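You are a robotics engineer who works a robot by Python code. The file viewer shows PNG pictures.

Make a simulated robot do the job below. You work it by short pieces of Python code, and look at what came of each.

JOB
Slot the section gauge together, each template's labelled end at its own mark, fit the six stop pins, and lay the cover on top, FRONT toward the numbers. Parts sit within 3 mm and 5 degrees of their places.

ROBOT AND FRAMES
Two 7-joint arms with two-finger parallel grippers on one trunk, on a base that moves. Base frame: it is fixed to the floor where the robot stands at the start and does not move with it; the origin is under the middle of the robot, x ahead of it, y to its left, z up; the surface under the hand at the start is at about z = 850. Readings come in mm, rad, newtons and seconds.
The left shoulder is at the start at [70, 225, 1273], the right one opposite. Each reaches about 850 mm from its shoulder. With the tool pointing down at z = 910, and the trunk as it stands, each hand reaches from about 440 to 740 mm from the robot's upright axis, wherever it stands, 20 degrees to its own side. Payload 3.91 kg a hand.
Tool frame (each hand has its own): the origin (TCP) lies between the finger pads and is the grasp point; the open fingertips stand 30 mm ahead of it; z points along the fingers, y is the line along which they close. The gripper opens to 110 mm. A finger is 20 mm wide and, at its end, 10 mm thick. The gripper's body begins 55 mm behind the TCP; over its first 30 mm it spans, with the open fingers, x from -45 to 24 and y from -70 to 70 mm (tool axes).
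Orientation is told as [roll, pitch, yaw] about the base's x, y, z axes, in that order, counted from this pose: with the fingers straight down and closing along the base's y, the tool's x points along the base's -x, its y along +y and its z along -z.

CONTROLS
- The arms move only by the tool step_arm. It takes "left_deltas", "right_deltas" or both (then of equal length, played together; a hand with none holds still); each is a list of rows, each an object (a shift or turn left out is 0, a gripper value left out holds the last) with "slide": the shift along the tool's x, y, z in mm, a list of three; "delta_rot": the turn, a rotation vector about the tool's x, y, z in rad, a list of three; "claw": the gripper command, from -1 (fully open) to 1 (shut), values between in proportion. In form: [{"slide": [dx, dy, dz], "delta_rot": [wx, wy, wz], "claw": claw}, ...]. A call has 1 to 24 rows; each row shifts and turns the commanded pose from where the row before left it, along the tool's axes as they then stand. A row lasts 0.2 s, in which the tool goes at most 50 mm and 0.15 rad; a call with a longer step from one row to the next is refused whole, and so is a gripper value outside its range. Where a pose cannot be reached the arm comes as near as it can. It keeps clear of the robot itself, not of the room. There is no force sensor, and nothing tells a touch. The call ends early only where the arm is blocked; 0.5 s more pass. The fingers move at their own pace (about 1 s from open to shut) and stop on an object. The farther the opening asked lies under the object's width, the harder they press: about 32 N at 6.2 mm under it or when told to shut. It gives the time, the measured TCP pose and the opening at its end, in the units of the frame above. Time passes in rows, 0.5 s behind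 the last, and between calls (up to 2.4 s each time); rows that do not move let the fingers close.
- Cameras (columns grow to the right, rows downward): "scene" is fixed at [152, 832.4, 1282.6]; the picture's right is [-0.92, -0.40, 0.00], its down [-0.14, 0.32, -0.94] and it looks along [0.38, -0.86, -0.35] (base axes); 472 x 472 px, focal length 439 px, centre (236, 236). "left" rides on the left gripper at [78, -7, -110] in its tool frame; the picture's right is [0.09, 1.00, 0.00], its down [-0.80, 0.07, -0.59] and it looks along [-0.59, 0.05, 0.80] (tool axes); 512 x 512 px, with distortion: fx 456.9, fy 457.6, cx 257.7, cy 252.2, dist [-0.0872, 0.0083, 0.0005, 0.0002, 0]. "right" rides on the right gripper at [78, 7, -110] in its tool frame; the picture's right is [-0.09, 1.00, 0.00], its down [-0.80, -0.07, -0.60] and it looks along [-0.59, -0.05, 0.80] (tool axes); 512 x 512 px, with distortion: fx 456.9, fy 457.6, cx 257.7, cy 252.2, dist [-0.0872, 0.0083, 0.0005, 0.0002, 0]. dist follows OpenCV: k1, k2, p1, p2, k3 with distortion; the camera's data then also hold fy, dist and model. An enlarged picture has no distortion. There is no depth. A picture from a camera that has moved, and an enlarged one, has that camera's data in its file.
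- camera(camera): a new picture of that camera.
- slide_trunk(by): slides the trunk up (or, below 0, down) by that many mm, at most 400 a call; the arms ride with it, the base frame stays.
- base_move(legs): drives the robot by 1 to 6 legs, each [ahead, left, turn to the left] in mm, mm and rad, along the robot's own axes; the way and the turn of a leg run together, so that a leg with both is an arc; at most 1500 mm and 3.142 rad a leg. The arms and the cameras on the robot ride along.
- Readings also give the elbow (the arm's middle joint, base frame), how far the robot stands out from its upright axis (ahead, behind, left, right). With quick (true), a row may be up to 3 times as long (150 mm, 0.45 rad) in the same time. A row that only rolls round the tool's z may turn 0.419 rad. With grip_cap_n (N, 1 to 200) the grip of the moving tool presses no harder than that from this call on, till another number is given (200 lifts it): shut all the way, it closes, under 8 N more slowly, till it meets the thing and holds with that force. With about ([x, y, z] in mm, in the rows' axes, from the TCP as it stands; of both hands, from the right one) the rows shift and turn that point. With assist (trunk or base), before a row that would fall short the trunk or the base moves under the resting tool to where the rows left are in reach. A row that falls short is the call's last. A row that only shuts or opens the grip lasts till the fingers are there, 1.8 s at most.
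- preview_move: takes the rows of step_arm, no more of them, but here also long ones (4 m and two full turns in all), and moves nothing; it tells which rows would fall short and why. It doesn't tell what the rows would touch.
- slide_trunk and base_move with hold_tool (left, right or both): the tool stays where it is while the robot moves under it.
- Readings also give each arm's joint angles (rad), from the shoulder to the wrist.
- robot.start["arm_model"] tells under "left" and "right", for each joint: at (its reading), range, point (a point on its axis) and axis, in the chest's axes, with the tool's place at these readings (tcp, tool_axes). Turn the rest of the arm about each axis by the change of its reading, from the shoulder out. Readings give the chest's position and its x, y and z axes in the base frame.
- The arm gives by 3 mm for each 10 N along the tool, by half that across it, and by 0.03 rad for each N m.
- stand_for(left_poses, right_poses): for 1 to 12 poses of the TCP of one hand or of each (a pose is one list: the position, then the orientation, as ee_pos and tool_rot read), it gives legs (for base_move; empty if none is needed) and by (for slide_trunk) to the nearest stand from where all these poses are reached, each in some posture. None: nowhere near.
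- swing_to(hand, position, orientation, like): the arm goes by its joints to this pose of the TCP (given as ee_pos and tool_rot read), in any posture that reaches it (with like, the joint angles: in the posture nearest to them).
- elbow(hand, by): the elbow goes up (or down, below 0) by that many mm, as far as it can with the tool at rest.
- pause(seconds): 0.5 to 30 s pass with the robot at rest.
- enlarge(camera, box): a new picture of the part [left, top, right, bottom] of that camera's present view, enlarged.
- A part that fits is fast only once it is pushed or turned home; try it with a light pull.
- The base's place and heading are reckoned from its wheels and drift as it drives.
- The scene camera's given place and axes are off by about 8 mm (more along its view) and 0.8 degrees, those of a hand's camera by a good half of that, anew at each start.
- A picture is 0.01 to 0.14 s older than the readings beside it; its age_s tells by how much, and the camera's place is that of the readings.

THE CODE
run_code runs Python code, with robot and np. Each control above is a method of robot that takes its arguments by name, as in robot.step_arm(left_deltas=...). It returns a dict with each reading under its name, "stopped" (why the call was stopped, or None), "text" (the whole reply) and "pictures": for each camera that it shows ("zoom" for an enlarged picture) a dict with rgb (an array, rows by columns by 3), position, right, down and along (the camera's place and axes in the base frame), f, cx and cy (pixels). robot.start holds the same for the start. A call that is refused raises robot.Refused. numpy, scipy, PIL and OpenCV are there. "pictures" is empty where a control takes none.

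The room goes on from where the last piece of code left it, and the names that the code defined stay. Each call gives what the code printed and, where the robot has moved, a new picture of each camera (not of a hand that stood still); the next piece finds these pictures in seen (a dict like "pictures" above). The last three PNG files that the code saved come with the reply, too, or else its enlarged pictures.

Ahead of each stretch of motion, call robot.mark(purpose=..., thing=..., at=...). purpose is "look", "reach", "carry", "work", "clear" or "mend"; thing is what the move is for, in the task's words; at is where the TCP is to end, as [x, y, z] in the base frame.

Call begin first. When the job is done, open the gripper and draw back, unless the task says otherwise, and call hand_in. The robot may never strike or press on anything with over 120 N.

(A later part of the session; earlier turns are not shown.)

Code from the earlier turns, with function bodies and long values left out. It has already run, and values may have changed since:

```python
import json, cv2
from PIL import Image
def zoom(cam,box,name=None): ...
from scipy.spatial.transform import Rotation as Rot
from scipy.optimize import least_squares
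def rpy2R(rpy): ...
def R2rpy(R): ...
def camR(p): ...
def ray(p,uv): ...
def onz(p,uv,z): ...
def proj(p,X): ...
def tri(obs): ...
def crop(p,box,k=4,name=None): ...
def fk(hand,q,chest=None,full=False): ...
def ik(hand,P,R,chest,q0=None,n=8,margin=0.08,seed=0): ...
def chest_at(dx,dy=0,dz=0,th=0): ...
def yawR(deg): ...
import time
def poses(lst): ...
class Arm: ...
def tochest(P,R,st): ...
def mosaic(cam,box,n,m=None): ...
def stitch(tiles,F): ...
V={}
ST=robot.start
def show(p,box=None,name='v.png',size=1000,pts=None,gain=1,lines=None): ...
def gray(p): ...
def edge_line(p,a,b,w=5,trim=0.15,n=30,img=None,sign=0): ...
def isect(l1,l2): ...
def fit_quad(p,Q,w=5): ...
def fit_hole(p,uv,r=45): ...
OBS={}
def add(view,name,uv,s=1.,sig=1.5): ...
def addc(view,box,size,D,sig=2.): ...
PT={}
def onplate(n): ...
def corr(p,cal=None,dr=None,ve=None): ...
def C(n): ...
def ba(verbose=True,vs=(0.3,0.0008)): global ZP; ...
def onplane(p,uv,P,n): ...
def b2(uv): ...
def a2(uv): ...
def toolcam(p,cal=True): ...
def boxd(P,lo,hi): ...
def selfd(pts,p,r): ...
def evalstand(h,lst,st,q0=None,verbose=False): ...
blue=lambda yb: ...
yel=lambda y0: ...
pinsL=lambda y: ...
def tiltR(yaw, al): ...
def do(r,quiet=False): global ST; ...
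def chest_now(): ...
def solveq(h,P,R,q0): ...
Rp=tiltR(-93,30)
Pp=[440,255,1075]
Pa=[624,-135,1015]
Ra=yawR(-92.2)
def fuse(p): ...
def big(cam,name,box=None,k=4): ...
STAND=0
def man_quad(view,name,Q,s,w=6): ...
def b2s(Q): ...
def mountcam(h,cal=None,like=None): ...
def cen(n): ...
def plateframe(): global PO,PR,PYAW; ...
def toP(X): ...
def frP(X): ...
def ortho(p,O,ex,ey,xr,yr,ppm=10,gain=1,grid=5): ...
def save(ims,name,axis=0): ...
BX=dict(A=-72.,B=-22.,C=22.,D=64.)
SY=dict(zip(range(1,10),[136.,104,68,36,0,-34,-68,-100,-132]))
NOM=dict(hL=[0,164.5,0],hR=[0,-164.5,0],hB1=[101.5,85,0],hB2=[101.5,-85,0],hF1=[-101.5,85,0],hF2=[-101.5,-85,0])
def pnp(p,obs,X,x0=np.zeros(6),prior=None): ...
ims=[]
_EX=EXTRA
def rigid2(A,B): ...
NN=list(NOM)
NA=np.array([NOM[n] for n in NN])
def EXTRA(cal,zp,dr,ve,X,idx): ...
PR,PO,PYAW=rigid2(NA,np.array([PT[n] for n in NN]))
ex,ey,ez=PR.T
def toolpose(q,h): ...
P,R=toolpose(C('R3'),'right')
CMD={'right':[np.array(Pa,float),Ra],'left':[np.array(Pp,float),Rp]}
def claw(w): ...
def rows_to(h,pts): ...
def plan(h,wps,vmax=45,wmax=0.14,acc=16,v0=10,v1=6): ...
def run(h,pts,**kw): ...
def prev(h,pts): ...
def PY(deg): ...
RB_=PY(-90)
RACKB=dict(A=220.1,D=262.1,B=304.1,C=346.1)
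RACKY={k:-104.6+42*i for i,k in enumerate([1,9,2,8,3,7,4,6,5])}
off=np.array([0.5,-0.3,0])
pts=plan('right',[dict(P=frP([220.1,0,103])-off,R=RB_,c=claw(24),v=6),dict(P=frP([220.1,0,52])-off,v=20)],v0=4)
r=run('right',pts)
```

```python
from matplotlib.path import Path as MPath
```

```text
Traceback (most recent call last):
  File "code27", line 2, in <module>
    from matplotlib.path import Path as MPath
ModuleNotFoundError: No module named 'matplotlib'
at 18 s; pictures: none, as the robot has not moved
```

```python
from scipy.ndimage import gaussian_filter1d
def H(x,y):return 82.3-0.001*(y+22)**2-0.00138*(x-22)**2
def outline(k):
    if k in BX:
        h=lambda u:H(BX[k],u);P=[(-155,0),(155,0),(155,h(155)-1.5),(153.5,h(153.5))]
        for s in SY.values():P+=[(s+4.3,h(s+4.3)),(s+2.8,h(s+2.8)-1.5),(s+2.8,20),(s-2.8,20),(s-2.8,h(s-2.8)-1.5),(s-4.3,h(s-4.3))]
        P+=[(-153.5,h(-153.5)),(-155,h(-155)-1.5)]
    else:
        h=lambda u:H(u,SY[k]);P=[(-92,1.5),(-90.5,0)]
        for s in BX.values():P+=[(s-4.3,0),(s-2.8,1.5),(s-2.8,20.5),(s+2.8,20.5),(s+2.8,1.5),(s+4.3,0)]
        P+=[(90.5,0),(92,1.5),(92,h(92))]
        for s in list(BX.values())[::-1]:P+=[(s+2.8,h(s+2.8)),(s-2.8,h(s-2.8))]
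        P+=[(-92,h(-92))]
    return np.array(P,float)
def inpoly(P,Q):
    x,y=Q[:,0:1],Q[:,1:2];a=P;b=np.roll(P,-1,0)
    c=((a[:,1]>y)!=(b[:,1]>y))&(x<(b[:,0]-a[:,0])*(y-a[:,1])/np.where(b[:,1]==a[:,1],1e-9,b[:,1]-a[:,1])+a[:,0])
    return c.sum(1)%2==1
OUT={k:outline(k) for k in list(BX)+list(SY)}
# local frame of a template: (u along, w across, z up); poses are in the plate frame
RZ=lambda d:Rot.from_euler('z',d,degrees=True).as_matrix()
def goal(k):return (np.array([BX[k],0,0.]),RZ(90)) if k in BX else (np.array([0,SY[k],0.]),np.eye(3))
POSE={k:(np.array([RACKB[k],0,-13.]),RZ(90)) for k in BX};POSE.update({k:(np.array([RACKY[k],-370,-12.9]),RZ(-90)) for k in SY})
def samples(k,step=2.):
    P=OUT[k];S=[];D=[];N1=[];N2=[];TOP=[]
    for a,b in zip(P,np.roll(P,-1,0)):
        L=np.linalg.norm(b-a);d=(b-a)/L;n=np.array([d[1],0,-d[0]])
        if L<4:continue
        for t in np.linspace(1.2,L-1.2,max(2,int(L/step))):
            q=a+d*t
            for s in(-1,1):S.append([q[0],2.5*s,q[1]]);D.append([d[0],0,d[1]]);N1.append([0,s,0]);N2.append(n);TOP.append(n[2]>0.5 and q[1]>25)
    return [np.array(x) for x in(S,D,N1,N2,TOP)]
SAMP={k:samples(k) for k in OUT}
def camP(q):
    o=dict(q);o['position']=toP(q['position'])
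    for k in('right','down','along'):o[k]=np.array(q[k])@PR
    return o
def hitbox(X,o,T,lo,hi):
    t,R=T;a=(X-t)@R;d=(o-t)@R-a;d=np.where(np.abs(d)<1e-9,1e-9,d);t1=(lo-a)/d;t2=(hi-a)/d
    tn=np.minimum(t1,t2).max(1);tf=np.maximum(t1,t2).min(1);return (tn<tf)&(tf>0)&(tn<1)
I3=(np.zeros(3),np.eye(3))
BOXES=[(I3,np.array([x-9,min(s*143,s*161),0]),np.array([x+9,max(s*143,s*161),14])) for x in BX.values() for s in(-1,1)]+[(I3,np.array([-135,-195,-20]),np.array([125,195,-0.5]))]
BOXES+=[(I3,np.array([200,y-7,-13]),np.array([366,y+7,1.5])) for y in(-85,85)]+[(I3,np.array([-125,y-7,-13]),np.array([252,y+7,1.5])) for y in(-325,-415)]
def hands():
    B=[]
    for h in('left','right'):
        T=(toP(ST[h+'_ee_pos']),PR.T@rpy2R(ST[h+'_tool_rot']));w=ST[h+'_width']/2
        for s in(-1,1):B.append((T,np.array([-12,min(s*w,s*(w+17)),-56]),np.array([12,max(s*w,s*(w+17)),32])))
        B.append((T,np.array([-46,-71,-135]),np.array([26,71,-53])))
    return B
def hidden(X,o,poses,boxes):
    m=np.zeros(len(X),bool);d=o-X;d/=np.linalg.norm(d,axis=1)[:,None];Y=X+0.6*d
    for k,(t,R) in poses.items():
        a=(Y-t)@R;oo=(o-t)@R
        for w in np.linspace(-2.45,2.45,7):
            s=(w-a[:,1])/(oo[1]-a[:,1]);i=np.nonzero((s>0)&(s<1)&~m)[0]
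            if len(i):Q=a[i]+(oo-a[i])*s[i,None];m[i]|=inpoly(OUT[k],Q[:,[0,2]])
    for T,lo,hi in boxes:m|=hitbox(Y,o,T,lo,hi)
    return m
def visible(q,k,poses,boxes,sil=False,top=True):
    S,D,N1,N2,TOP=SAMP[k];t,R=poses[k];X=S@R.T+t;v=(q['position']-X)@R;v/=np.linalg.norm(v,axis=1)[:,None]
    f1=(v*N1).sum(1)>0;f2=(v*N2).sum(1)>0;m=(f1^f2) if sil else (f1|f2)
    if not top:m&=~TOP
    uv=proj(q,X);Hh,W=q['rgb'].shape[:2];m&=((X-q['position'])@q['along']>20)&(uv[:,0]>35)&(uv[:,0]<W-35)&(uv[:,1]>35)&(uv[:,1]<Hh-20)
    i=np.nonzero(m)[0]
    return i[~hidden(X[i],q['position'],poses,boxes)] if len(i) else i
def search(q,uv,nn,w):
    s=np.arange(-w-3,w+3.01,0.5);G=uv[:,None,:]+s[None,:,None]*nn[:,None,:];tt=np.c_[-nn[:,1],nn[:,0]];I=0
    if 'f32' not in V[q['name']]:V[q['name']]['f32']=np.sqrt(q['rgb'].astype(np.float32)*255)
    im=V[q['name']]['f32']
    for a in(-2,-1,0,1,2):
        Ga=(G+a*tt[:,None,:]).astype(np.float32);I=I+cv2.remap(im,Ga[...,0],Ga[...,1],cv2.INTER_LINEAR)/5
    Dm=np.linalg.norm(gaussian_filter1d(I,1.8,axis=1,order=1),axis=2)*2
    sc=Dm*np.exp(-0.5*(s/(0.9*w))**2);pk=(Dm>=np.roll(Dm,1,1))&(Dm>np.roll(Dm,-1,1));pk[:,:5]=False;pk[:,-5:]=False
    k=(sc*pk).argmax(1).clip(1,len(s)-2);i=np.arange(len(uv));den=Dm[i,k-1]-2*Dm[i,k]+Dm[i,k+1]
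    so=s[k]+0.5*np.clip(0.5*(Dm[i,k-1]-Dm[i,k+1])/np.minimum(den,-1e-9),-1,1)
    return so,pk[i,k]&(Dm[i,k]>2.5)
def movecam(q,x):
    o=dict(q);R=cv2.Rodrigues(x[3:]*1e-3)[0]@camR(q);o.update(position=q['position']+x[:3],right=R[:,0],down=R[:,1],along=R[:,2]);return o
def movepose(T,x,c=np.zeros(3)):
    dR=cv2.Rodrigues(x[3:]*1e-3)[0];p=T[0]+T[1]@c;return (p+x[:3]-dR@T[1]@c,dR@T[1])
def edgefit(state,x0,prior,items,wmm=(2.5,1.5,0.8,0.5),sil=False,boxes=None):
    """state(x)->(cams,poses); items: list of (camera index, template)"""
    x=np.array(x0,float);boxes=BOXES+hands() if boxes is None else boxes
    for wm in wmm:
        cams,poses=state(x);M=[]
        for ci,k in items:
            q=cams[ci];i=visible(q,k,poses,boxes,sil)
            if not len(i):continue
            S,D,_,_,TOP=[a[i] for a in SAMP[k]];t,R=poses[k];X=S@R.T+t;uv=proj(q,X);d=proj(q,X+0.1*D@R.T)-uv
            ppm=q['f']/np.median((X-q['position'])@q['along']);ln=np.linalg.norm(d,axis=1);d/=ln[:,None];nn=np.c_[-d[:,1],d[:,0]]
            so,ok=search(q,uv,nn,max(wm*ppm,2.));ok&=ln>0.02*ppm
            M.append((ci,k,S[ok],uv[ok]+nn[ok]*so[ok,None],nn[ok],ppm*np.where(TOP[ok],0.35,0.15)*max(1,wm),ppm))
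        def f(x,det=False):
            cams,poses=state(x);r=[((proj(cams[ci],S@poses[k][1].T+poses[k][0])-m)*nn).sum(1)/(ppm if det else sg) for ci,k,S,m,nn,sg,ppm in M if len(S)]
            if det:return r
            r=np.concatenate(r);r=np.sign(r)*np.sqrt(np.log1p(r*r))*0.5
            return np.r_[r,x/prior]
        o=least_squares(f,x,x_scale=prior,max_nfev=25);x=o.x
    sd=np.sqrt(np.diag(np.linalg.inv(o.jac.T@o.jac)))
    info=[(ci,k,len(r),round(float(np.median(np.abs(r))),2)) for (ci,k,*_),r in zip([m for m in M if len(m[2])],f(x,True))]
    return x,sd,info
def overlay(q,poses,keys,box=None,size=900,name='v.png',gain=1.3):
    uv=[]
    for k in keys:
        i=visible(q,k,poses,BOXES+hands());t,R=poses[k]
        if len(i):uv.append(proj(q,SAMP[k][0][i]@R.T+t))
    uv=np.concatenate(uv);Hh,W=q['rgb'].shape[:2]
    if box is None:box=[max(uv[:,0].min()-60,0),max(uv[:,1].min()-60,0),min(uv[:,0].max()+60,W),min(uv[:,1].max()+60,Hh)]
    l,t,r,b=[int(v) for v in box];s=size/max(r-l,b-t)
    im=cv2.warpAffine(q['rgb'],np.array([[s,0,-s*l],[0,s,-s*t]],float),(int((r-l)*s),int((b-t)*s)),flags=cv2.INTER_CUBIC);im=(255*(im/255.)**(1/gain)).astype(np.uint8)
    for u,v in uv:cv2.circle(im,(int((u-l)*s*16),int((v-t)*s*16)),14,(255,0,0),-1,cv2.LINE_AA,4)
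    if name:Image.fromarray(im).save(name)
    return im
def camfit(view,keys,show_=False):
    q=camP(C(view));x,sd,info=edgefit(lambda x:([movecam(q,x)],POSE),np.zeros(6),np.array([1,1,1,2,2,2.]),[(0,k) for k in keys])
    q=movecam(q,x);P,R=toolpose(q,q['cam']);print(view,'shift',x,'+-',sd,info)
    print('  tool',P,'turn vs cmd',Rot.from_matrix(R@(PR.T@CMD[q['cam']][1]).T).as_rotvec()*1e3,'pos vs cmd',P-toP(CMD[q['cam']][0]))
    if show_:overlay(q,POSE,keys)
    return q,P,R
t=time.time();q,P,R=camfit('R4',['A','D','B'],True);print(time.time()-t)
c=mountcam('right',None,{k:V['R4'][k] for k in('f','cx','cy')});s4=1100/2172
print([onplane(c,np.array(uv)/s4,[10,0,0],[1,0,0]) for uv in[(486,383),(637,369),(445,695),(681,677),(377,483),(750,452),(413,472),(717,448)]])
```

```text
R4 shift [ 1.06  0.56  0.22 -0.72  0.59 -0.9 ] +- [0.1  0.18 0.2  1.24 0.76 0.51] [(0, 'A', 271, 0.09), (0, 'D', 228, 0.03), (0, 'B', 136, 0.02)]
  tool [219.08   0.14  51.21] turn vs cmd [ 1.18 -0.59 -4.2 ] pos vs cmd [-0.51 -0.14 -0.79]
1.274585485458374
[array([ 10.  , -12.4 ,  28.46]), array([10.  , 12.58, 28.66]), array([ 10.  , -12.72, -42.49]), array([ 10.  ,  11.72, -42.31]), array([ 10.  , -26.38,   0.11]), array([10.  , 26.06,  0.05]), array([ 10.  , -21.47,   2.26]), array([10.  , 21.77,  1.84])]
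at 18 s; pictures: v.png
```

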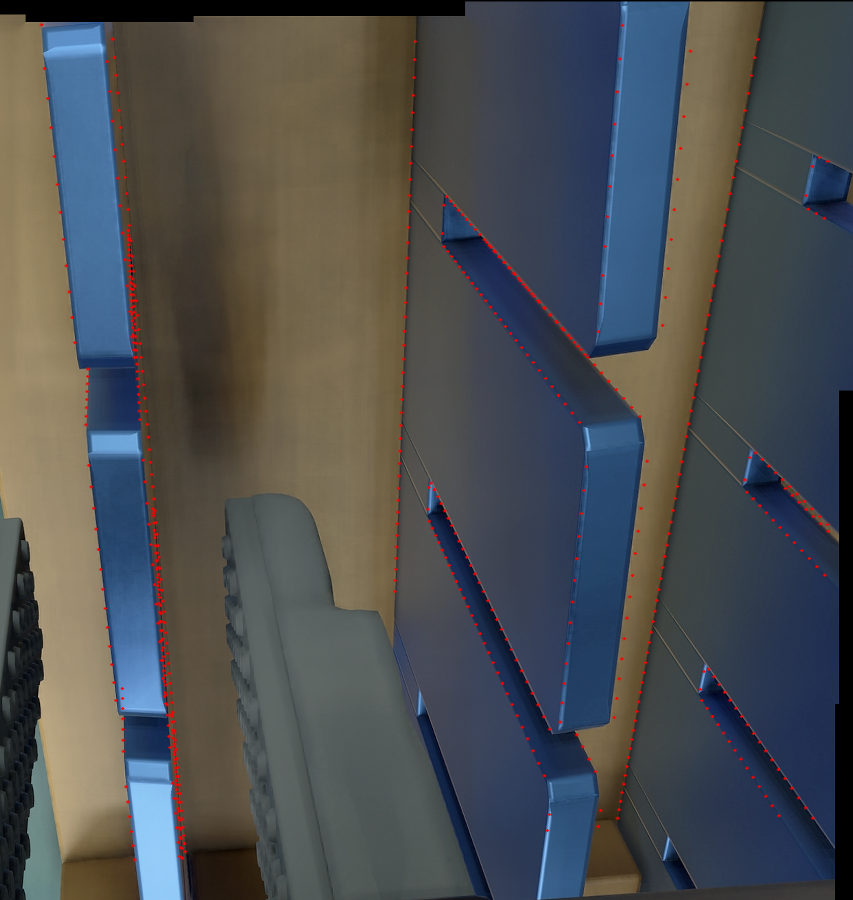

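```python
def nudge(h,dP=(0,0,0),dR=(0,0,0)):
    """pose shifted and turned in plate axes (mm, mrad) from the commanded one"""
    P,R=CMD[h];return P+PR@np.array(dP,float),Rot.from_rotvec(PR@np.array(dR,float)*1e-3).as_matrix()@R
def close(h,dP=(0,0,0),dR=(0,0,0),**kw):
    P,R=nudge(h,dP,dR);return run(h,[(P,R,1.),(P,R,1.)],**kw)
def L3(X):return [float(x) for x in frP(X)]
r=close('right',[0.9,0,0],[0,0,3]);assert 1<r['right_width']<7
robot.mark(purpose='carry',thing='template A',at=L3([-72,0,64]))
p0=toP(CMD['right'][0]);print(p0)
pts=plan('right',[dict(P=frP(p0+[0,0,52]),r=22,v=20),dict(P=frP([-72,p0[1],p0[2]+52]),r=14,v=40),dict(P=frP([-72,p0[1],p0[2]+32]),v=12)],v0=6,v1=4)
r=run('right',pts)
big('left','L5',[60,70,380,290],k=4);big('scene','S5',[205,190,370,305],k=6);big('right','R5')
show(V['L5'],name='a.png',size=1000);show(V['S5'],name='b.png',size=1000)
```

```text
right 2 rows t 18.7 at [219.3  -0.3  51.4] err [-1.1 -0.6 -0.6] [ 3. -1.  1.] w 4.9 q [ 0.23 -0.07 -0.24  1.3   0.37 -1.54  1.48] chest z 1427.6
[220.49   0.28  52.  ]
right 13 rows t 21.7 at [-73.6   1.8  85.7] err [-1.6  1.5  1.7] [ 3. -1.  1.] w 4.9 q [-0.52  0.45 -0.69  2.2   0.62 -1.52  1.78] chest z 1428.2
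at 22 s; pictures: scene, right, a.png, b.png
```

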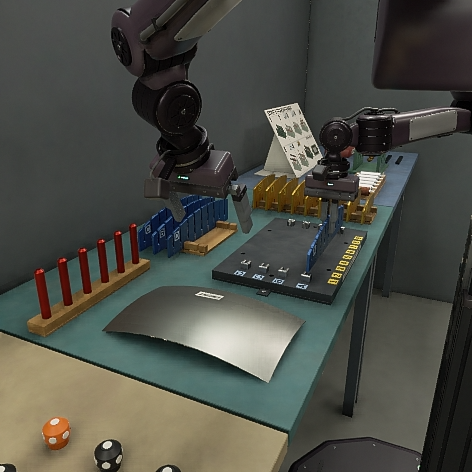

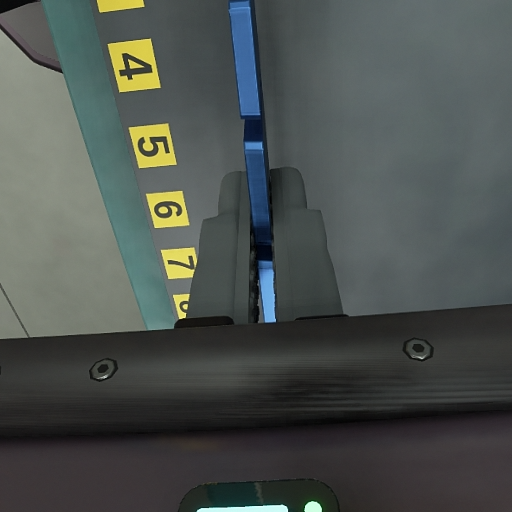

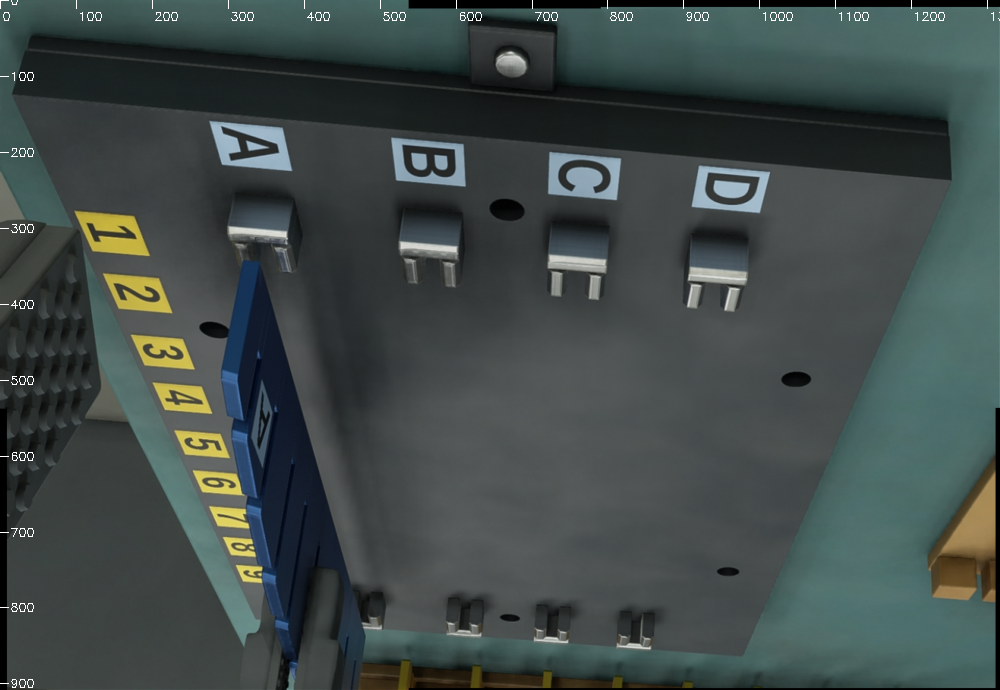

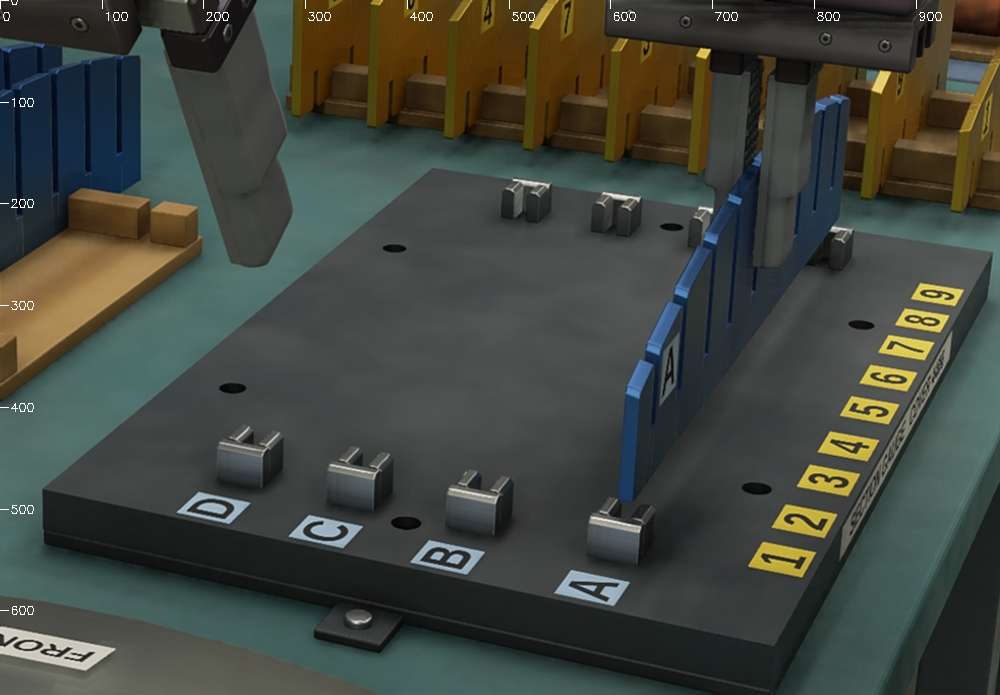

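```python
def platesamples():
    S=[];D=[]
    for n in ['lab'+l for l in BX]+['labn%d'%k for k in SY]:
        for i in range(4):
            a,b=NOM[f'{n}{i}'],NOM[f'{n}{(i+1)%4}']
            for t in np.linspace(.12,.88,7):S.append(a+(b-a)*t);D.append((b-a)/np.linalg.norm(b-a))
    for n in('hL','hR','hB1','hB2','hF1','hF2'):
        for t in np.linspace(0,2*np.pi,24,endpoint=False):S.append(NOM[n]+HR*np.array([np.cos(t),np.sin(t),0]));D.append([-np.sin(t),np.cos(t),0])
    return np.array(S),np.array(D)
c,a=fit_hole(V['L0'],OBS[('L0','hL')][0]);q=camP(C('L0'));u=proj(q,NOM['hL']+np.array([[0,0,0],[1,0,0],[0,1,0]]));HR=np.sqrt(a/abs(np.linalg.det(u[1:]-u[0]))/np.pi);print('hole radius',HR)
PS,PD=platesamples()
def gradimg(q):
    v=V[q['name']]
    if 'gx' not in v:
        im=cv2.GaussianBlur(np.sqrt(q['rgb'].astype(np.float32)*255),(0,0),1.2);v['gx']=cv2.Sobel(im,-1,1,0)/8;v['gy']=cv2.Sobel(im,-1,0,1)/8
    return v['gx'],v['gy']
def coarse(q,X,D,r):
    gx,gy=gradimg(q);uv=proj(q,X);d=proj(q,X+0.1*D)-uv;d/=np.linalg.norm(d,axis=1)[:,None];nn=np.c_[-d[:,1],d[:,0]]
    s=np.arange(-r,r+1);sh=np.stack(np.meshgrid(s,s),-1).reshape(-1,2);G=np.round(uv[None]+sh[:,None]).astype(int)
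    G[...,0]=G[...,0].clip(0,gx.shape[1]-1);G[...,1]=G[...,1].clip(0,gx.shape[0]-1)
    v=np.linalg.norm(gx[G[...,1],G[...,0]]*nn[None,:,0:1]+gy[G[...,1],G[...,0]]*nn[None,:,1:2],axis=2)
    sc=np.minimum(v,15).mean(1);return sh[sc.argmax()]
LOC={}
def locate(view,poses=None,boxes=None,prior=(1,1,1,2,2,2.),q0=None,verbose=True,r=14):
    poses=POSE if poses is None else poses;boxes=BOXES+hands()+XBOX if boxes is None else boxes
    q=camP(C(view))
    if q0 is not None:q.update({k:q0[k] for k in('position','right','down','along')})
    uv=proj(q,PS);Hh,W=q['rgb'].shape[:2]
    m=((PS-q['position'])@q['along']>20)&(uv[:,0]>35)&(uv[:,0]<W-35)&(uv[:,1]>35)&(uv[:,1]<Hh-20)
    i=np.nonzero(m)[0]
    if len(i):i=i[~hidden(PS[i]+[0,0,.1],q['position'],poses,boxes)]
    if len(i)<20:
        if verbose:print(view,'no landmarks')
        LOC[view]=q;return q,False
    X,D=PS[i],PD[i];sh=coarse(q,X,D,r);x=np.zeros(6);prior=np.array(prior,float)
    for it,w in enumerate((5,3,2)):
        c=movecam(q,x);uv=proj(c,X);d=proj(c,X+0.1*D)-uv;d/=np.linalg.norm(d,axis=1)[:,None];nn=np.c_[-d[:,1],d[:,0]]
        if it==0:uv=uv+sh
        so,ok=search(c,uv,nn,w);mm=(uv+nn*so[:,None])[ok];n2=nn[ok]
        res=lambda x:((proj(movecam(q,x),X[ok])-mm)*n2).sum(1)
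        def f(x):
            r=res(x)/(0.15*w);return np.r_[np.sign(r)*np.sqrt(np.log1p(r*r))*0.7,x/prior]
        if it==0:x=least_squares(lambda x:np.r_[res(x)/3,x/prior],x,loss='soft_l1').x
        o=least_squares(f,x,max_nfev=30);x=o.x
    sd=np.sqrt(np.diag(np.linalg.inv(o.jac.T@o.jac)))
    if verbose:print(view,'n',int(ok.sum()),'med px',np.median(np.abs(res(x))).round(2),'shift',x,'+-',sd)
    LOC[view]=movecam(q,x);return LOC[view],True
XBOX=[]
QS,_=locate('S0',boxes=BOXES,prior=(2,2,2,2,2,2.))
def scene_cam(view):
    q=dict(V[view]);q.update({k:QS[k] for k in('position','right','down','along')});return q
def tool_now(h):return toP(ST[h+'_ee_pos']),PR.T@rpy2R(ST[h+'_tool_rot'])
def compose(A,B):return A[0]+A[1]@B[0],A[1]@B[1]
def inv(A):return -A[1].T@A[0],A[1].T
def err(T,G):return (T[0]-G[0]),Rot.from_matrix(T[1]@G[1].T).as_rotvec()*1e3
INH=compose(inv((np.array([220.1,0.1,51.2]),PR.T@RB_)),POSE['A'])
POSE['A']=compose(toolpose(camP(C('R5')),'right'),INH);print('from readings',err(POSE['A'],goal('A')))
qL,_=locate('L5');qR,okR=locate('R5');qS,_=locate('S5',q0=QS,prior=(.1,.1,.1,.1,.1,.1))
T0=compose(toolpose(qR,'right'),INH);print('from right cam',err(T0,goal('A')))
def tfit(k,cams,T0,prior=(1.5,1.5,1.5,8,8,8),wmm=(2.5,1.5,0.8,0.5),verbose=True):
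    c=np.array([0,0,20.])
    x,sd,info=edgefit(lambda x:(cams,{**POSE,k:movepose(T0,x,c)}),np.zeros(6),np.array(prior,float),[(i,k) for i in range(len(cams))],wmm,boxes=BOXES+hands()+XBOX)
    T=movepose(T0,x,c)
    if verbose:print(k,[q['name'] for q in cams],'off',*err(T,goal(k)),'+-',sd,[i[2:] for i in info])
    return T
for cams in([qL],[qS],[qL,qS],[qL,qS,qR]):T=tfit('A',cams,T0)
POSE['A']=T
save([overlay(qL,POSE,['A'],name=None,size=800),overlay(qS,POSE,['A'],name=None,size=800)],'a.png',1)
```

```text
hole radius 5.174525241980788
S0 n 508 med px 0.19 shift [ 0.8   0.16  0.34  0.    1.11 -0.49] +- [0.23 0.16 0.23 0.17 0.2  0.19]
from readings (array([-1.62,  0.73, 21.74]), array([ 1.71, -0.17,  5.11]))
L5 n 421 med px 0.17 shift [ 0.07  0.79  0.55  0.24 -0.77  0.56] +- [0.08 0.06 0.09 0.14 0.16 0.12]
R5 n 106 med px 0.05 shift [ 0.68  0.28 -0.75 -1.09  0.33 -1.06] +- [0.29 0.15 0.15 0.78 1.48 0.29]
S5 n 508 med px 0.19 shift [ 0.   -0.    0.02  0.02 -0.01 -0.03] +- [0.07 0.08 0.07 0.06 0.08 0.07]
from right cam (array([-1.08,  0.83, 21.08]), array([0.62, 0.16, 4.04]))
A ['L5'] off [-0.82  2.26 20.98] [ 1.82 -1.93  2.35] +- [0.18 0.99 0.45 2.29 1.31 0.87] [(419, 0.06)]
A ['S5'] off [-1.64  2.24 20.92] [2.52 2.14 2.89] +- [0.27 1.21 0.49 0.98 1.16 0.37] [(541, 0.05)]
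A ['L5', 'S5'] off [-1.2   0.74 20.08] [ 1.8  -0.67  2.62] +- [0.02 0.07 0.05 0.61 0.66 0.15] [(420, 0.07), (541, 0.07)]
A ['L5', 'S5', 'R5'] off [-1.19  0.76 20.08] [ 1.77 -0.91  2.6 ] +- [0.02 0.07 0.05 0.61 0.59 0.15] [(420, 0.07), (541, 0.06), (140, 0.07)]
at 22 s; pictures: a.png
```

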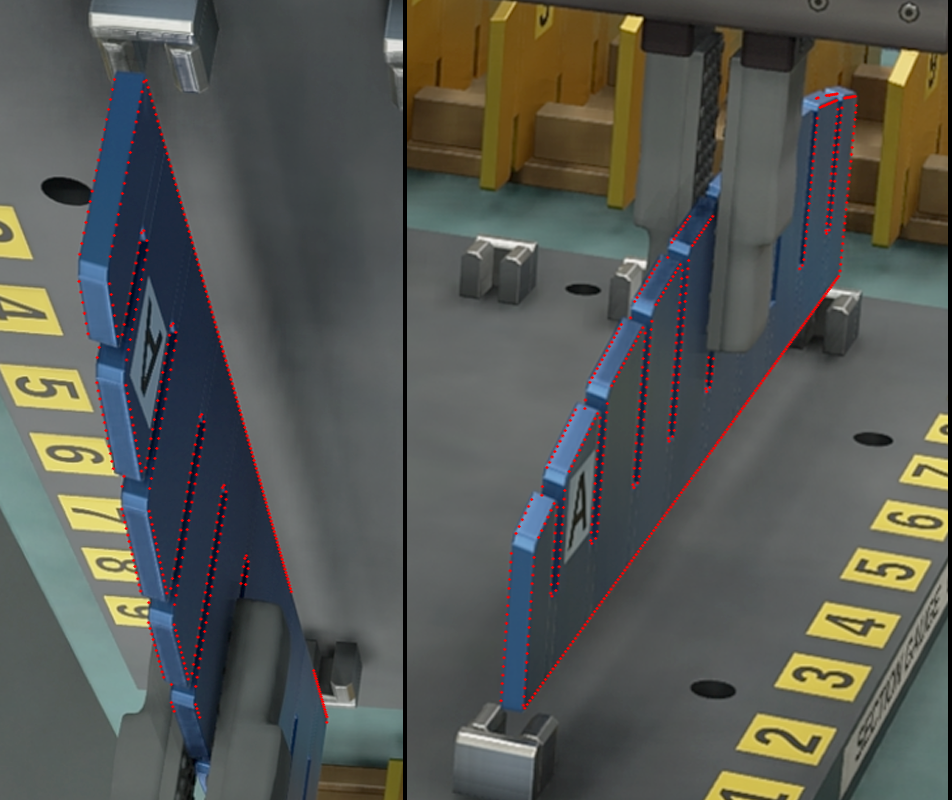

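```python
def insert(k,over=0.8,first=3,v=7,h='right'):
    dP,dR=err(POSE[k],goal(k));P,R=CMD[h];tp=toP(P)
    # correct about the template's own origin
    dRm=Rot.from_rotvec(-dR*1e-3).as_matrix();p1=POSE[k][0]+dRm@(tp-POSE[k][0])-np.array([dP[0],dP[1],0]);R1=PR@dRm@PR.T@R
    global INH
    INH=compose(inv((tp,PR.T@R)),POSE[k])
    a=[(frP(p1-[0,0,first*0.4]),R1,None),(frP(p1-[0,0,first]),R1,None)];keep=CMD[h];CMD[h]=[a[-1][0],R1]
    b=plan(h,[dict(P=frP(p1-[0,0,dP[2]+over]),v=v)],v0=3,v1=2,acc=4);CMD[h]=keep
    r=run(h,a+b);POSE[k]=goal(k);return r
NV=[5]
def look(k,T0=None,right=False,pic=False,lbox=[60,70,380,290],sbox=[205,180,370,305],prior=(1.5,1.5,1.5,8,8,8),wmm=(2.5,1.5,0.8,0.5)):
    global qL,qS,qR
    NV[0]+=1;n=NV[0];T0=POSE[k] if T0 is None else T0;POSE[k]=T0
    big('left',f'L{n}',lbox,k=4);big('scene',f'S{n}',sbox,k=6)
    qL,_=locate(f'L{n}',verbose=False);qS=scene_cam(f'S{n}');cams=[qL,qS]
    T=tfit(k,cams,T0,prior,wmm);POSE[k]=T
    if pic:save([overlay(qL,POSE,[k],name=None,size=700),overlay(qS,POSE,[k],name=None,size=700)],'a.png',1)
    else:Image.fromarray(np.zeros((8,8,3),np.uint8)).save('a.png')
    for old in[m for m in V if m[1:].isdigit() and 4<int(m[1:])<n-3]:
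        for kk in('gx','gy','f32','g'):V[old].pop(kk,None)
    return T
robot.mark(purpose='carry',thing='template A',at=L3([-72,0,64]))
r=insert('A')
T=look('A',pic=True)
```

```text
right 6 rows t 23.3 at [-71.6  -0.6  64.2] err [-0.9 -0.2  1. ] [1.8 1.1 1.6] w 4.9 q [-0.55  0.37 -0.64  2.14  0.6  -1.46  1.73] chest z 1428.7
A ['L6', 'S6'] off [ 0.27 -0.28  0.29] [0.58 1.83 0.14] +- [0.02 0.08 0.06 0.73 0.7  0.17] [(410, 0.09), (520, 0.06)]
at 23 s; pictures: scene, right, a.png
```

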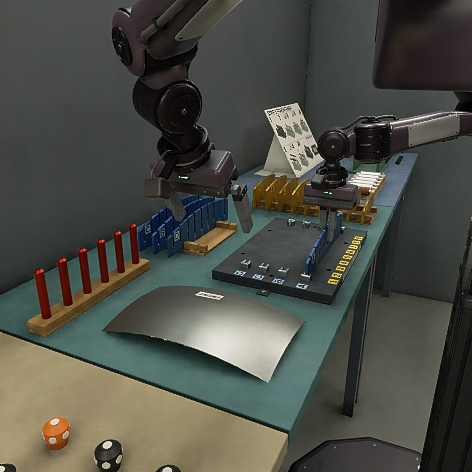

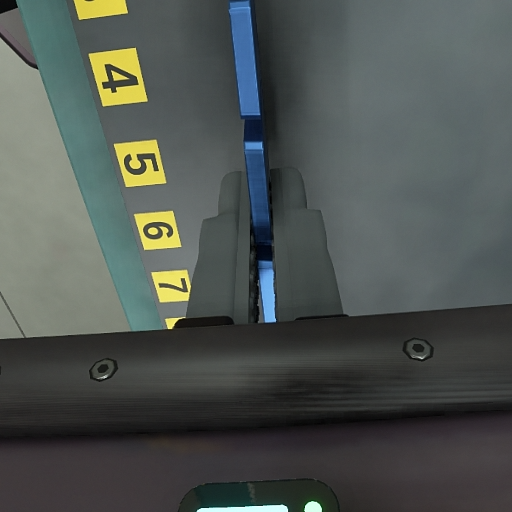

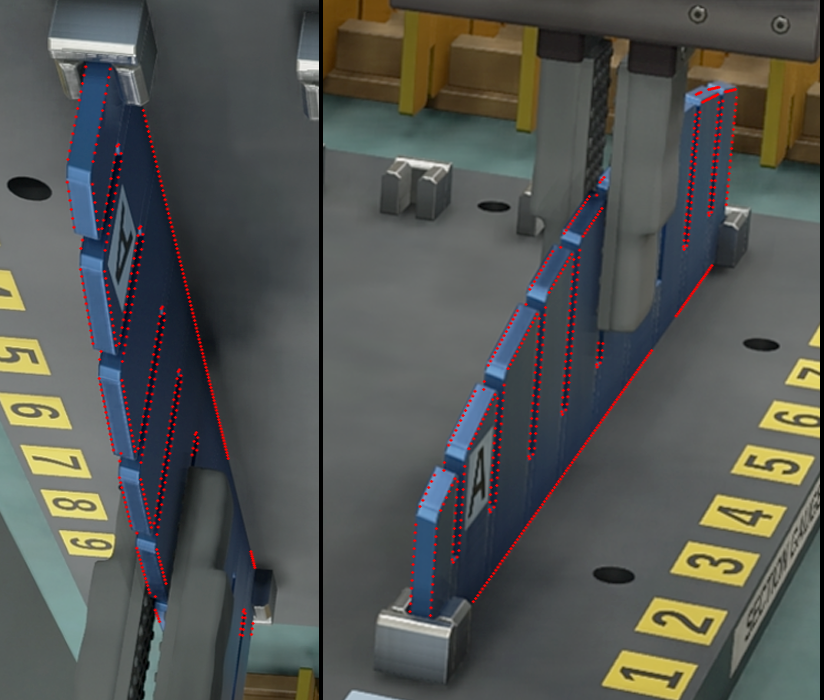

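```python
def release(h,w,thing,to):
    robot.mark(purpose='clear',thing=thing,at=L3(to));P,R=CMD[h];return run(h,[(P,R,claw(w))])
def goto_blue(k,zt=124,off=(0.9,0.3,0.3)):
    p0=toP(CMD['right'][0]);g=np.array([RACKB[k],0,52.])+off
    robot.mark(purpose='reach',thing='template '+k,at=L3(g))
    pts=plan('right',[dict(P=frP([p0[0],p0[1],zt+8]),r=22,v=25),dict(P=frP([g[0],g[1],zt+8]),R=Rot.from_rotvec([0,0,0.002]).as_matrix()@RB_,r=24),dict(P=frP(g),v=22)],v0=8,v1=4)
    r=run('right',pts);NV[0]+=1;n=f'R{NV[0]}';big('right',n)
    keys=[j for j in BX if POSE[j][0][0]>200]
    q,P,R=camfit(n,keys,False);overlay(q,POSE,keys,size=500,name='a.png');return P,R
release('right',24,'template A',[-72,0,124])
TP=goto_blue('D')
```

```text
right 1 rows t 24.1 at [-71.4   0.9  64.6] err [-0.6  1.3  1.4] [1.8 3.1 1.6] w 23.9 q [-0.55  0.37 -0.64  2.13  0.6  -1.46  1.73] chest z 1428.4
right 15 rows t 27.4 at [263.4  -0.1  49.7] err [ 0.4 -0.4 -2.6] [2. 3. 1.] w 23.9 q [ 0.39 -0.12 -0.19  1.09  0.4  -1.49  1.42] chest z 1428.1
R7 shift [ 0.67  0.54  0.66 -1.36 -0.01 -0.84] +- [0.08 0.17 0.18 1.2  0.64 0.49] [(0, 'B', 209, 0.02), (0, 'C', 146, 0.03), (0, 'D', 285, 0.04)]
  tool [263.57  -0.08  50.74] turn vs cmd [-0.21  3.49 -0.13] pos vs cmd [ 0.57 -0.38 -1.56]
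at 27 s; pictures: scene, right, a.png
```

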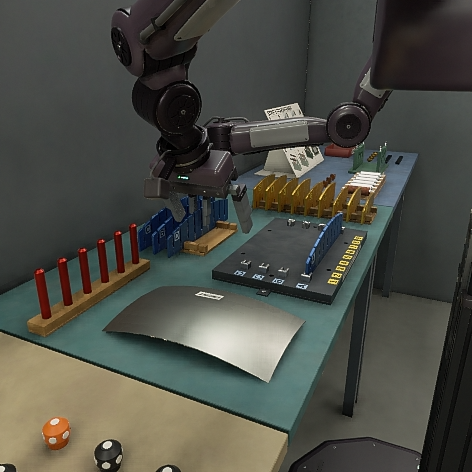

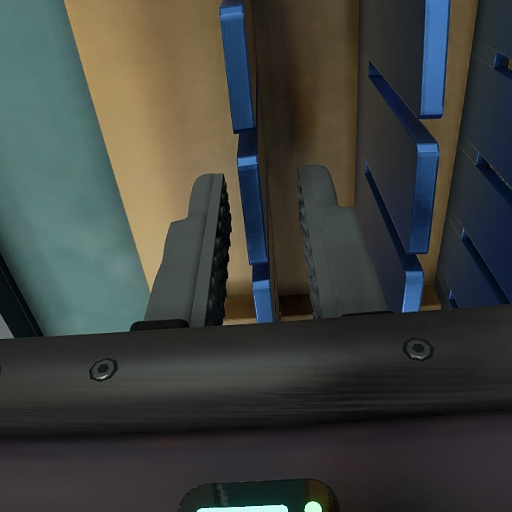

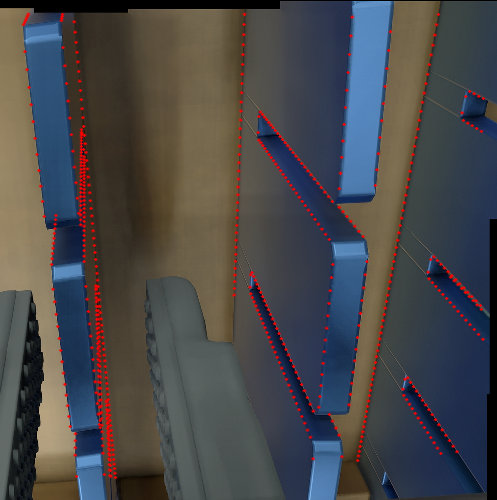

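```python
def grab(k,TP,Rwant):
    global INH
    P,R=TP;n=POSE[k][1][:,1];d=n*((POSE[k][0]-P)@n)
    dR=Rot.from_matrix(PR.T@Rwant@R.T).as_rotvec()*1e3
    r=close('right',d,dR*0.8);assert 1<r['right_width']<7
    INH=compose(inv((P+d,PR.T@Rwant)),POSE[k])
def predicted(k):
    NV[0]+=1;p=dict(robot.camera(camera='right')['pictures']['right']);p.update(cam='right',stand=STAND,tcp=np.array(ST['right_ee_pos']),R=rpy2R(ST['right_tool_rot']));fuse(p)
    return compose((toP(p['tcp']),PR.T@p['R']),INH)
def carry_blue(k,lift):
    robot.mark(purpose='carry',thing='template '+k,at=L3([BX[k],0,64]))
    p0=toP(CMD['right'][0]);x=BX[k]+0.6
    pts=plan('right',[dict(P=frP(p0+[0,0,lift]),r=min(lift/2.4,30),v=25),dict(P=frP([x,0,p0[2]+lift]),R=RB_,r=min(lift/3.5,24),v=40),dict(P=frP([x,0,p0[2]+32.5]),v=12 if lift<60 else 25)],v0=6,v1=4)
    return run('right',pts)
grab('D',TP,RB_);carry_blue('D',52)
T=look('D',predicted('D'),pic=True)
```

```text
right 2 rows t 28.2 at [262.    1.3  51.3] err [ 0.5  1.  -1. ] [1.8 5.8 2.5] w 4.9 q [ 0.39 -0.12 -0.19  1.09  0.4  -1.49  1.42] chest z 1428.1
right 10 rows t 30.6 at [63.2  0.9 84.2] err [-1.4  0.9 -0.6] [-0.  1.  1.] w 4.9 q [-0.2   0.16 -0.48  1.91  0.53 -1.67  1.58] chest z 1427.9
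D ['L9', 'S9'] off [ 0.55  1.54 19.56] [-1.24  0.04  0.13] +- [0.03 0.09 0.05 0.47 0.68 0.16] [(474, 0.1), (671, 0.08)]
at 31 s; pictures: scene, right, a.png
```

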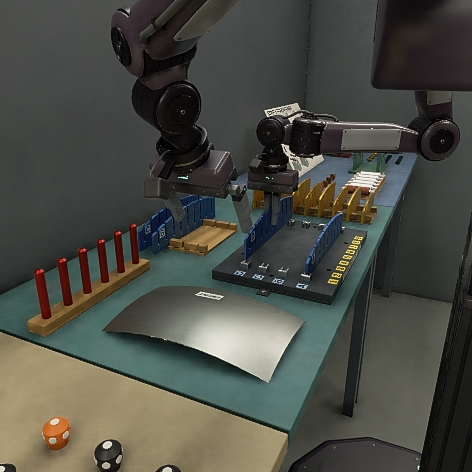

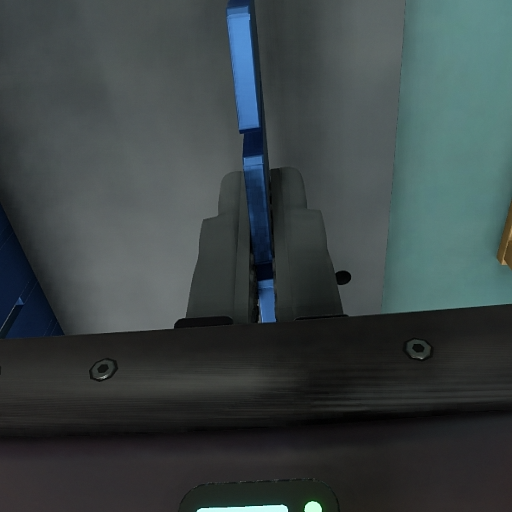

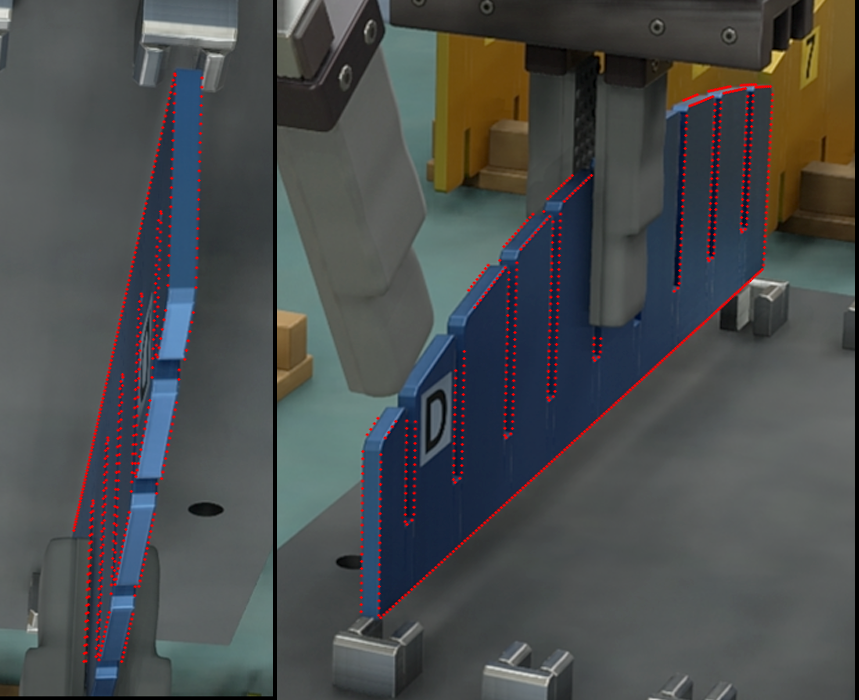

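```python
def seated(k):
    dP,dR=err(POSE[k],goal(k));return np.abs(dP).max()<1.0 and np.abs(dR).max()<14
r=insert('D');T=look('D');assert seated('D')
release('right',24,'template D',[64,0,132])
TP=goto_blue('C',zt=126,off=(0,0,0.5))
```

```text
right 6 rows t 32.2 at [64.3  0.5 65.4] err [0.3 2.1 0.9] [0.8 3.  1.2] w 4.9 q [-0.22  0.13 -0.45  1.86  0.52 -1.61  1.54] chest z 1428.1
D ['L10', 'S10'] off [ 0.29 -0.57  0.1 ] [-0.63  0.83  0.04] +- [0.03 0.1  0.06 0.55 0.68 0.18] [(432, 0.1), (694, 0.09)]
right 1 rows t 33.3 at [64.6  0.2 64.6] err [0.6 1.8 0.1] [0.8 3.  1.2] w 23.9 q [-0.21  0.12 -0.45  1.85  0.52 -1.61  1.54] chest z 1428.0
right 14 rows t 37.0 at [345.6   0.2  51.1] err [-0.5  0.2 -1.4] [ 2.  1. -1.] w 23.9 q [ 0.81 -0.16 -0.04  0.46  0.27 -1.26  1.48] chest z 1428.5
R11 shift [ 1.32  0.47  0.12 -0.51  1.59 -0.48] +- [0.09 0.18 0.2  1.38 0.7  0.65] [(0, 'B', 268, 0.02), (0, 'C', 286, 0.03)]
  tool [346.31  -0.32  52.18] turn vs cmd [ 0.97  2.99 -1.83] pos vs cmd [ 0.21 -0.32 -0.32]
at 37 s; pictures: scene, right, a.png
```

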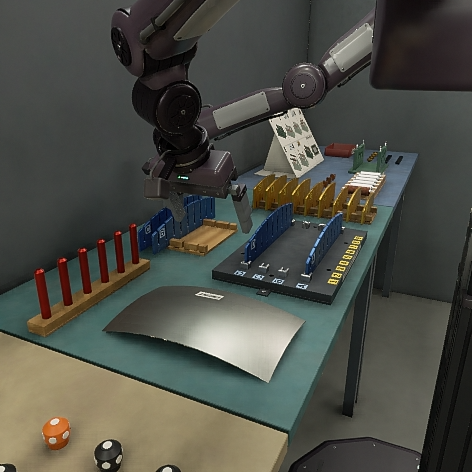

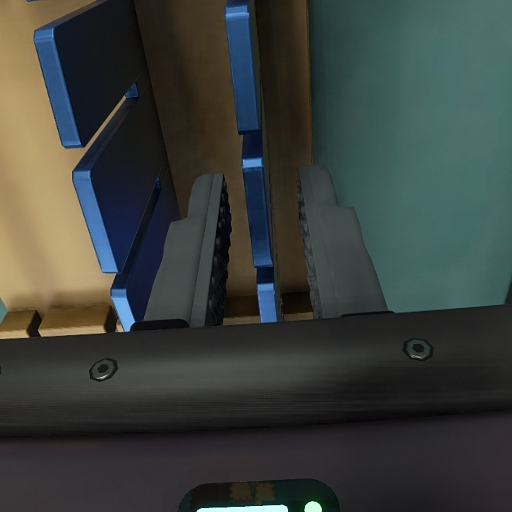

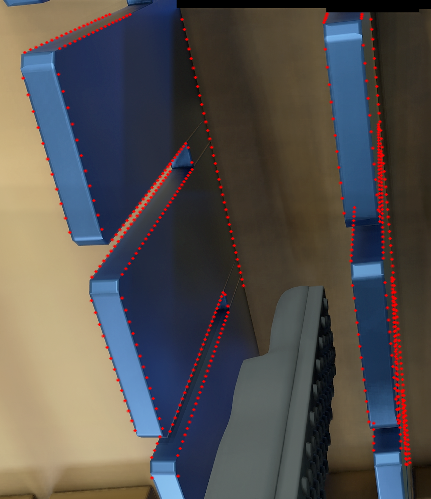

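```python
grab('C',TP,RB_)
p0=toP(CMD['right'][0]);prev('right',plan('right',[dict(P=frP(p0+[0,0,112])),dict(P=frP([22,0,p0[2]+112]))]))
carry_blue('C',112)
T=look('C',predicted('C'),pic=True)
```

```text
right 2 rows t 38.1 at [346.    0.6  51.6] err [ 0.1  0.6 -0.9] [ 0.8  5.4 -0.8] w 4.9 q [ 0.82 -0.16 -0.04  0.45  0.27 -1.26  1.49] chest z 1428.5
14 every row is in reach
right 17 rows t 42.0 at [20.   1.5 84.5] err [-2.6  1.5 -0.5] [-0. -1. -1.] w 4.8 q [-0.31  0.24 -0.55  2.02  0.58 -1.64  1.61] chest z 1429.7
C ['L13', 'S13'] off [-1.69  0.17 19.13] [-1.3  -0.05 -1.91] +- [0.03 0.09 0.05 0.5  0.64 0.17] [(534, 0.21), (729, 0.07)]
at 42 s; pictures: scene, right, a.png
```

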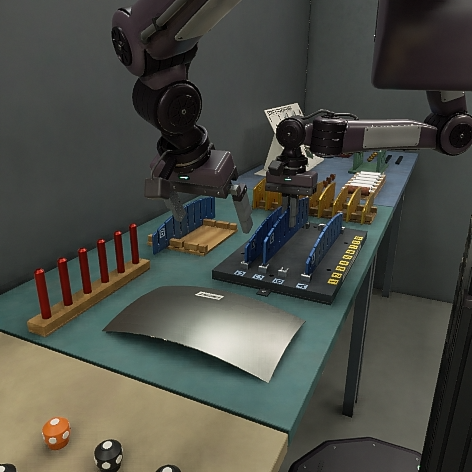

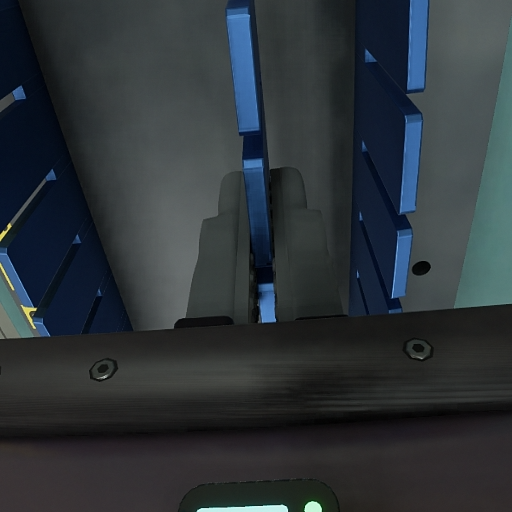

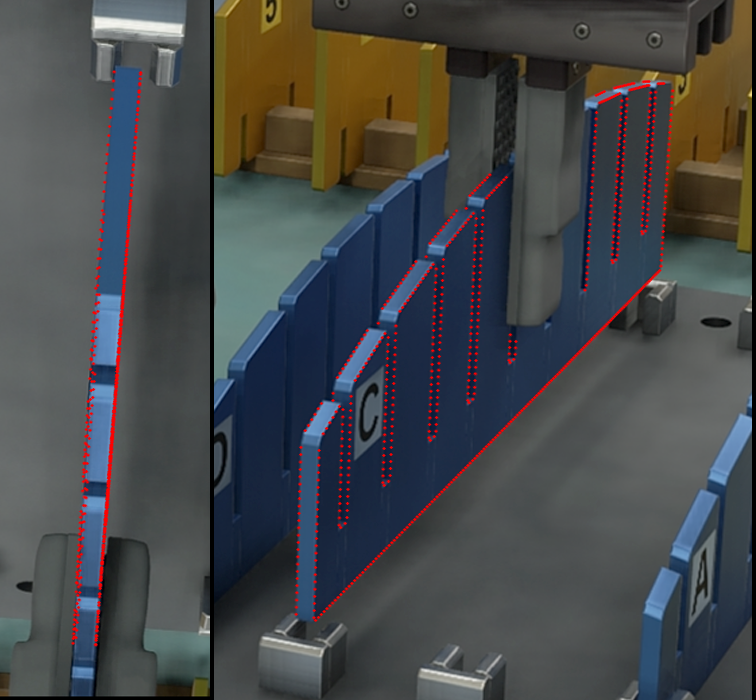

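```python
POSE['C']=(POSE['C'][0]+[0.5,0,0],POSE['C'][1])
r=insert('C');T=look('C');assert seated('C')
release('right',24,'template C',[22,0,132])
TP=goto_blue('B',zt=126,off=(0,0,0.5))
```

```text
right 6 rows t 44.3 at [22.6  0.1 66. ] err [-1.2  0.3  0.9] [-1.3  0.9 -0.9] w 4.8 q [-0.32  0.2  -0.51  1.96  0.58 -1.59  1.58] chest z 1426.7
C ['L14', 'S14'] off [ 0.2  -0.37  0.22] [-0.31  0.91 -0.56] +- [0.04 0.11 0.07 0.59 0.82 0.18] [(209, 0.12), (677, 0.06)]
right 1 rows t 45.3 at [22.   0.  64.7] err [-1.8  0.3 -0.4] [-1.3  0.9 -0.9] w 23.9 q [-0.32  0.19 -0.51  1.96  0.57 -1.58  1.57] chest z 1426.6
right 14 rows t 48.7 at [304.2   1.5  52. ] err [ 0.1  1.5 -0.5] [-0.  1. -1.] w 23.9 q [ 0.57 -0.15 -0.12  0.84  0.37 -1.41  1.42] chest z 1427.7
R15 shift [ 1.27  0.1   0.21  0.05 -0.16  0.58] +- [0.13 0.28 0.8  1.94 0.89 0.83] [(0, 'B', 294, 0.05)]
  tool [305.     1.12  51.61] turn vs cmd [0.23 1.25 0.29] pos vs cmd [ 0.9   1.12 -0.89]
at 49 s; pictures: scene, right, a.png
```

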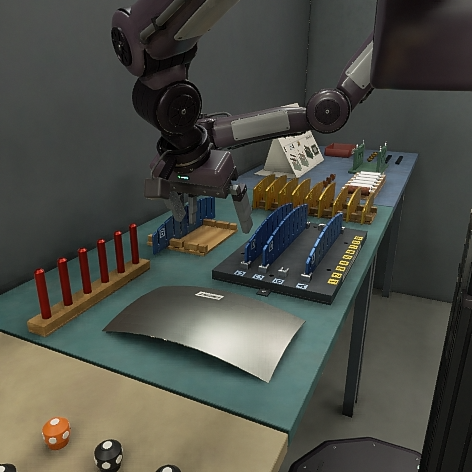

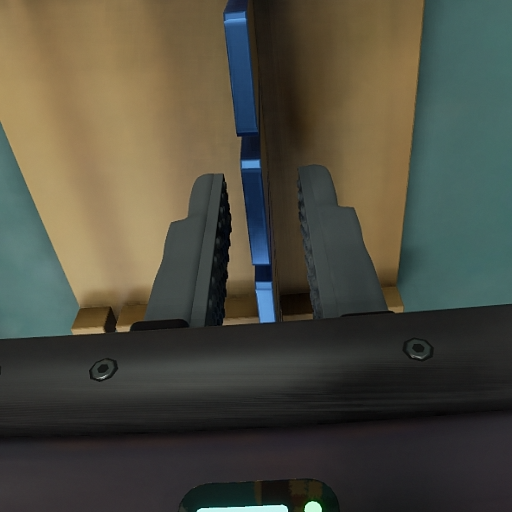

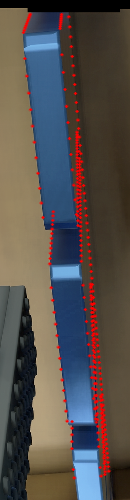

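```python
grab('B',TP,RB_);carry_blue('B',112)
T=look('B',predicted('B'),pic=True)
```

```text
right 2 rows t 49.7 at [302.6   0.5  52.6] err [-0.6  0.5  0.1] [-1.8  2.   0.9] w 4.9 q [ 0.56 -0.15 -0.12  0.85  0.38 -1.41  1.42] chest z 1427.7
right 17 rows t 54.2 at [-21.8   0.6  84.8] err [-0.4  0.6 -0.2] [-0.  3.  1.] w 4.9 q [-0.41  0.33 -0.61  2.11  0.62 -1.6   1.67] chest z 1427.7
B ['L17', 'S17'] off [ 0.4  -1.69 18.57] [-0.48  3.65 -0.3 ] +- [0.02 0.08 0.05 0.55 0.57 0.16] [(439, 0.06), (679, 0.09)]
at 54 s; pictures: scene, right, a.png
```

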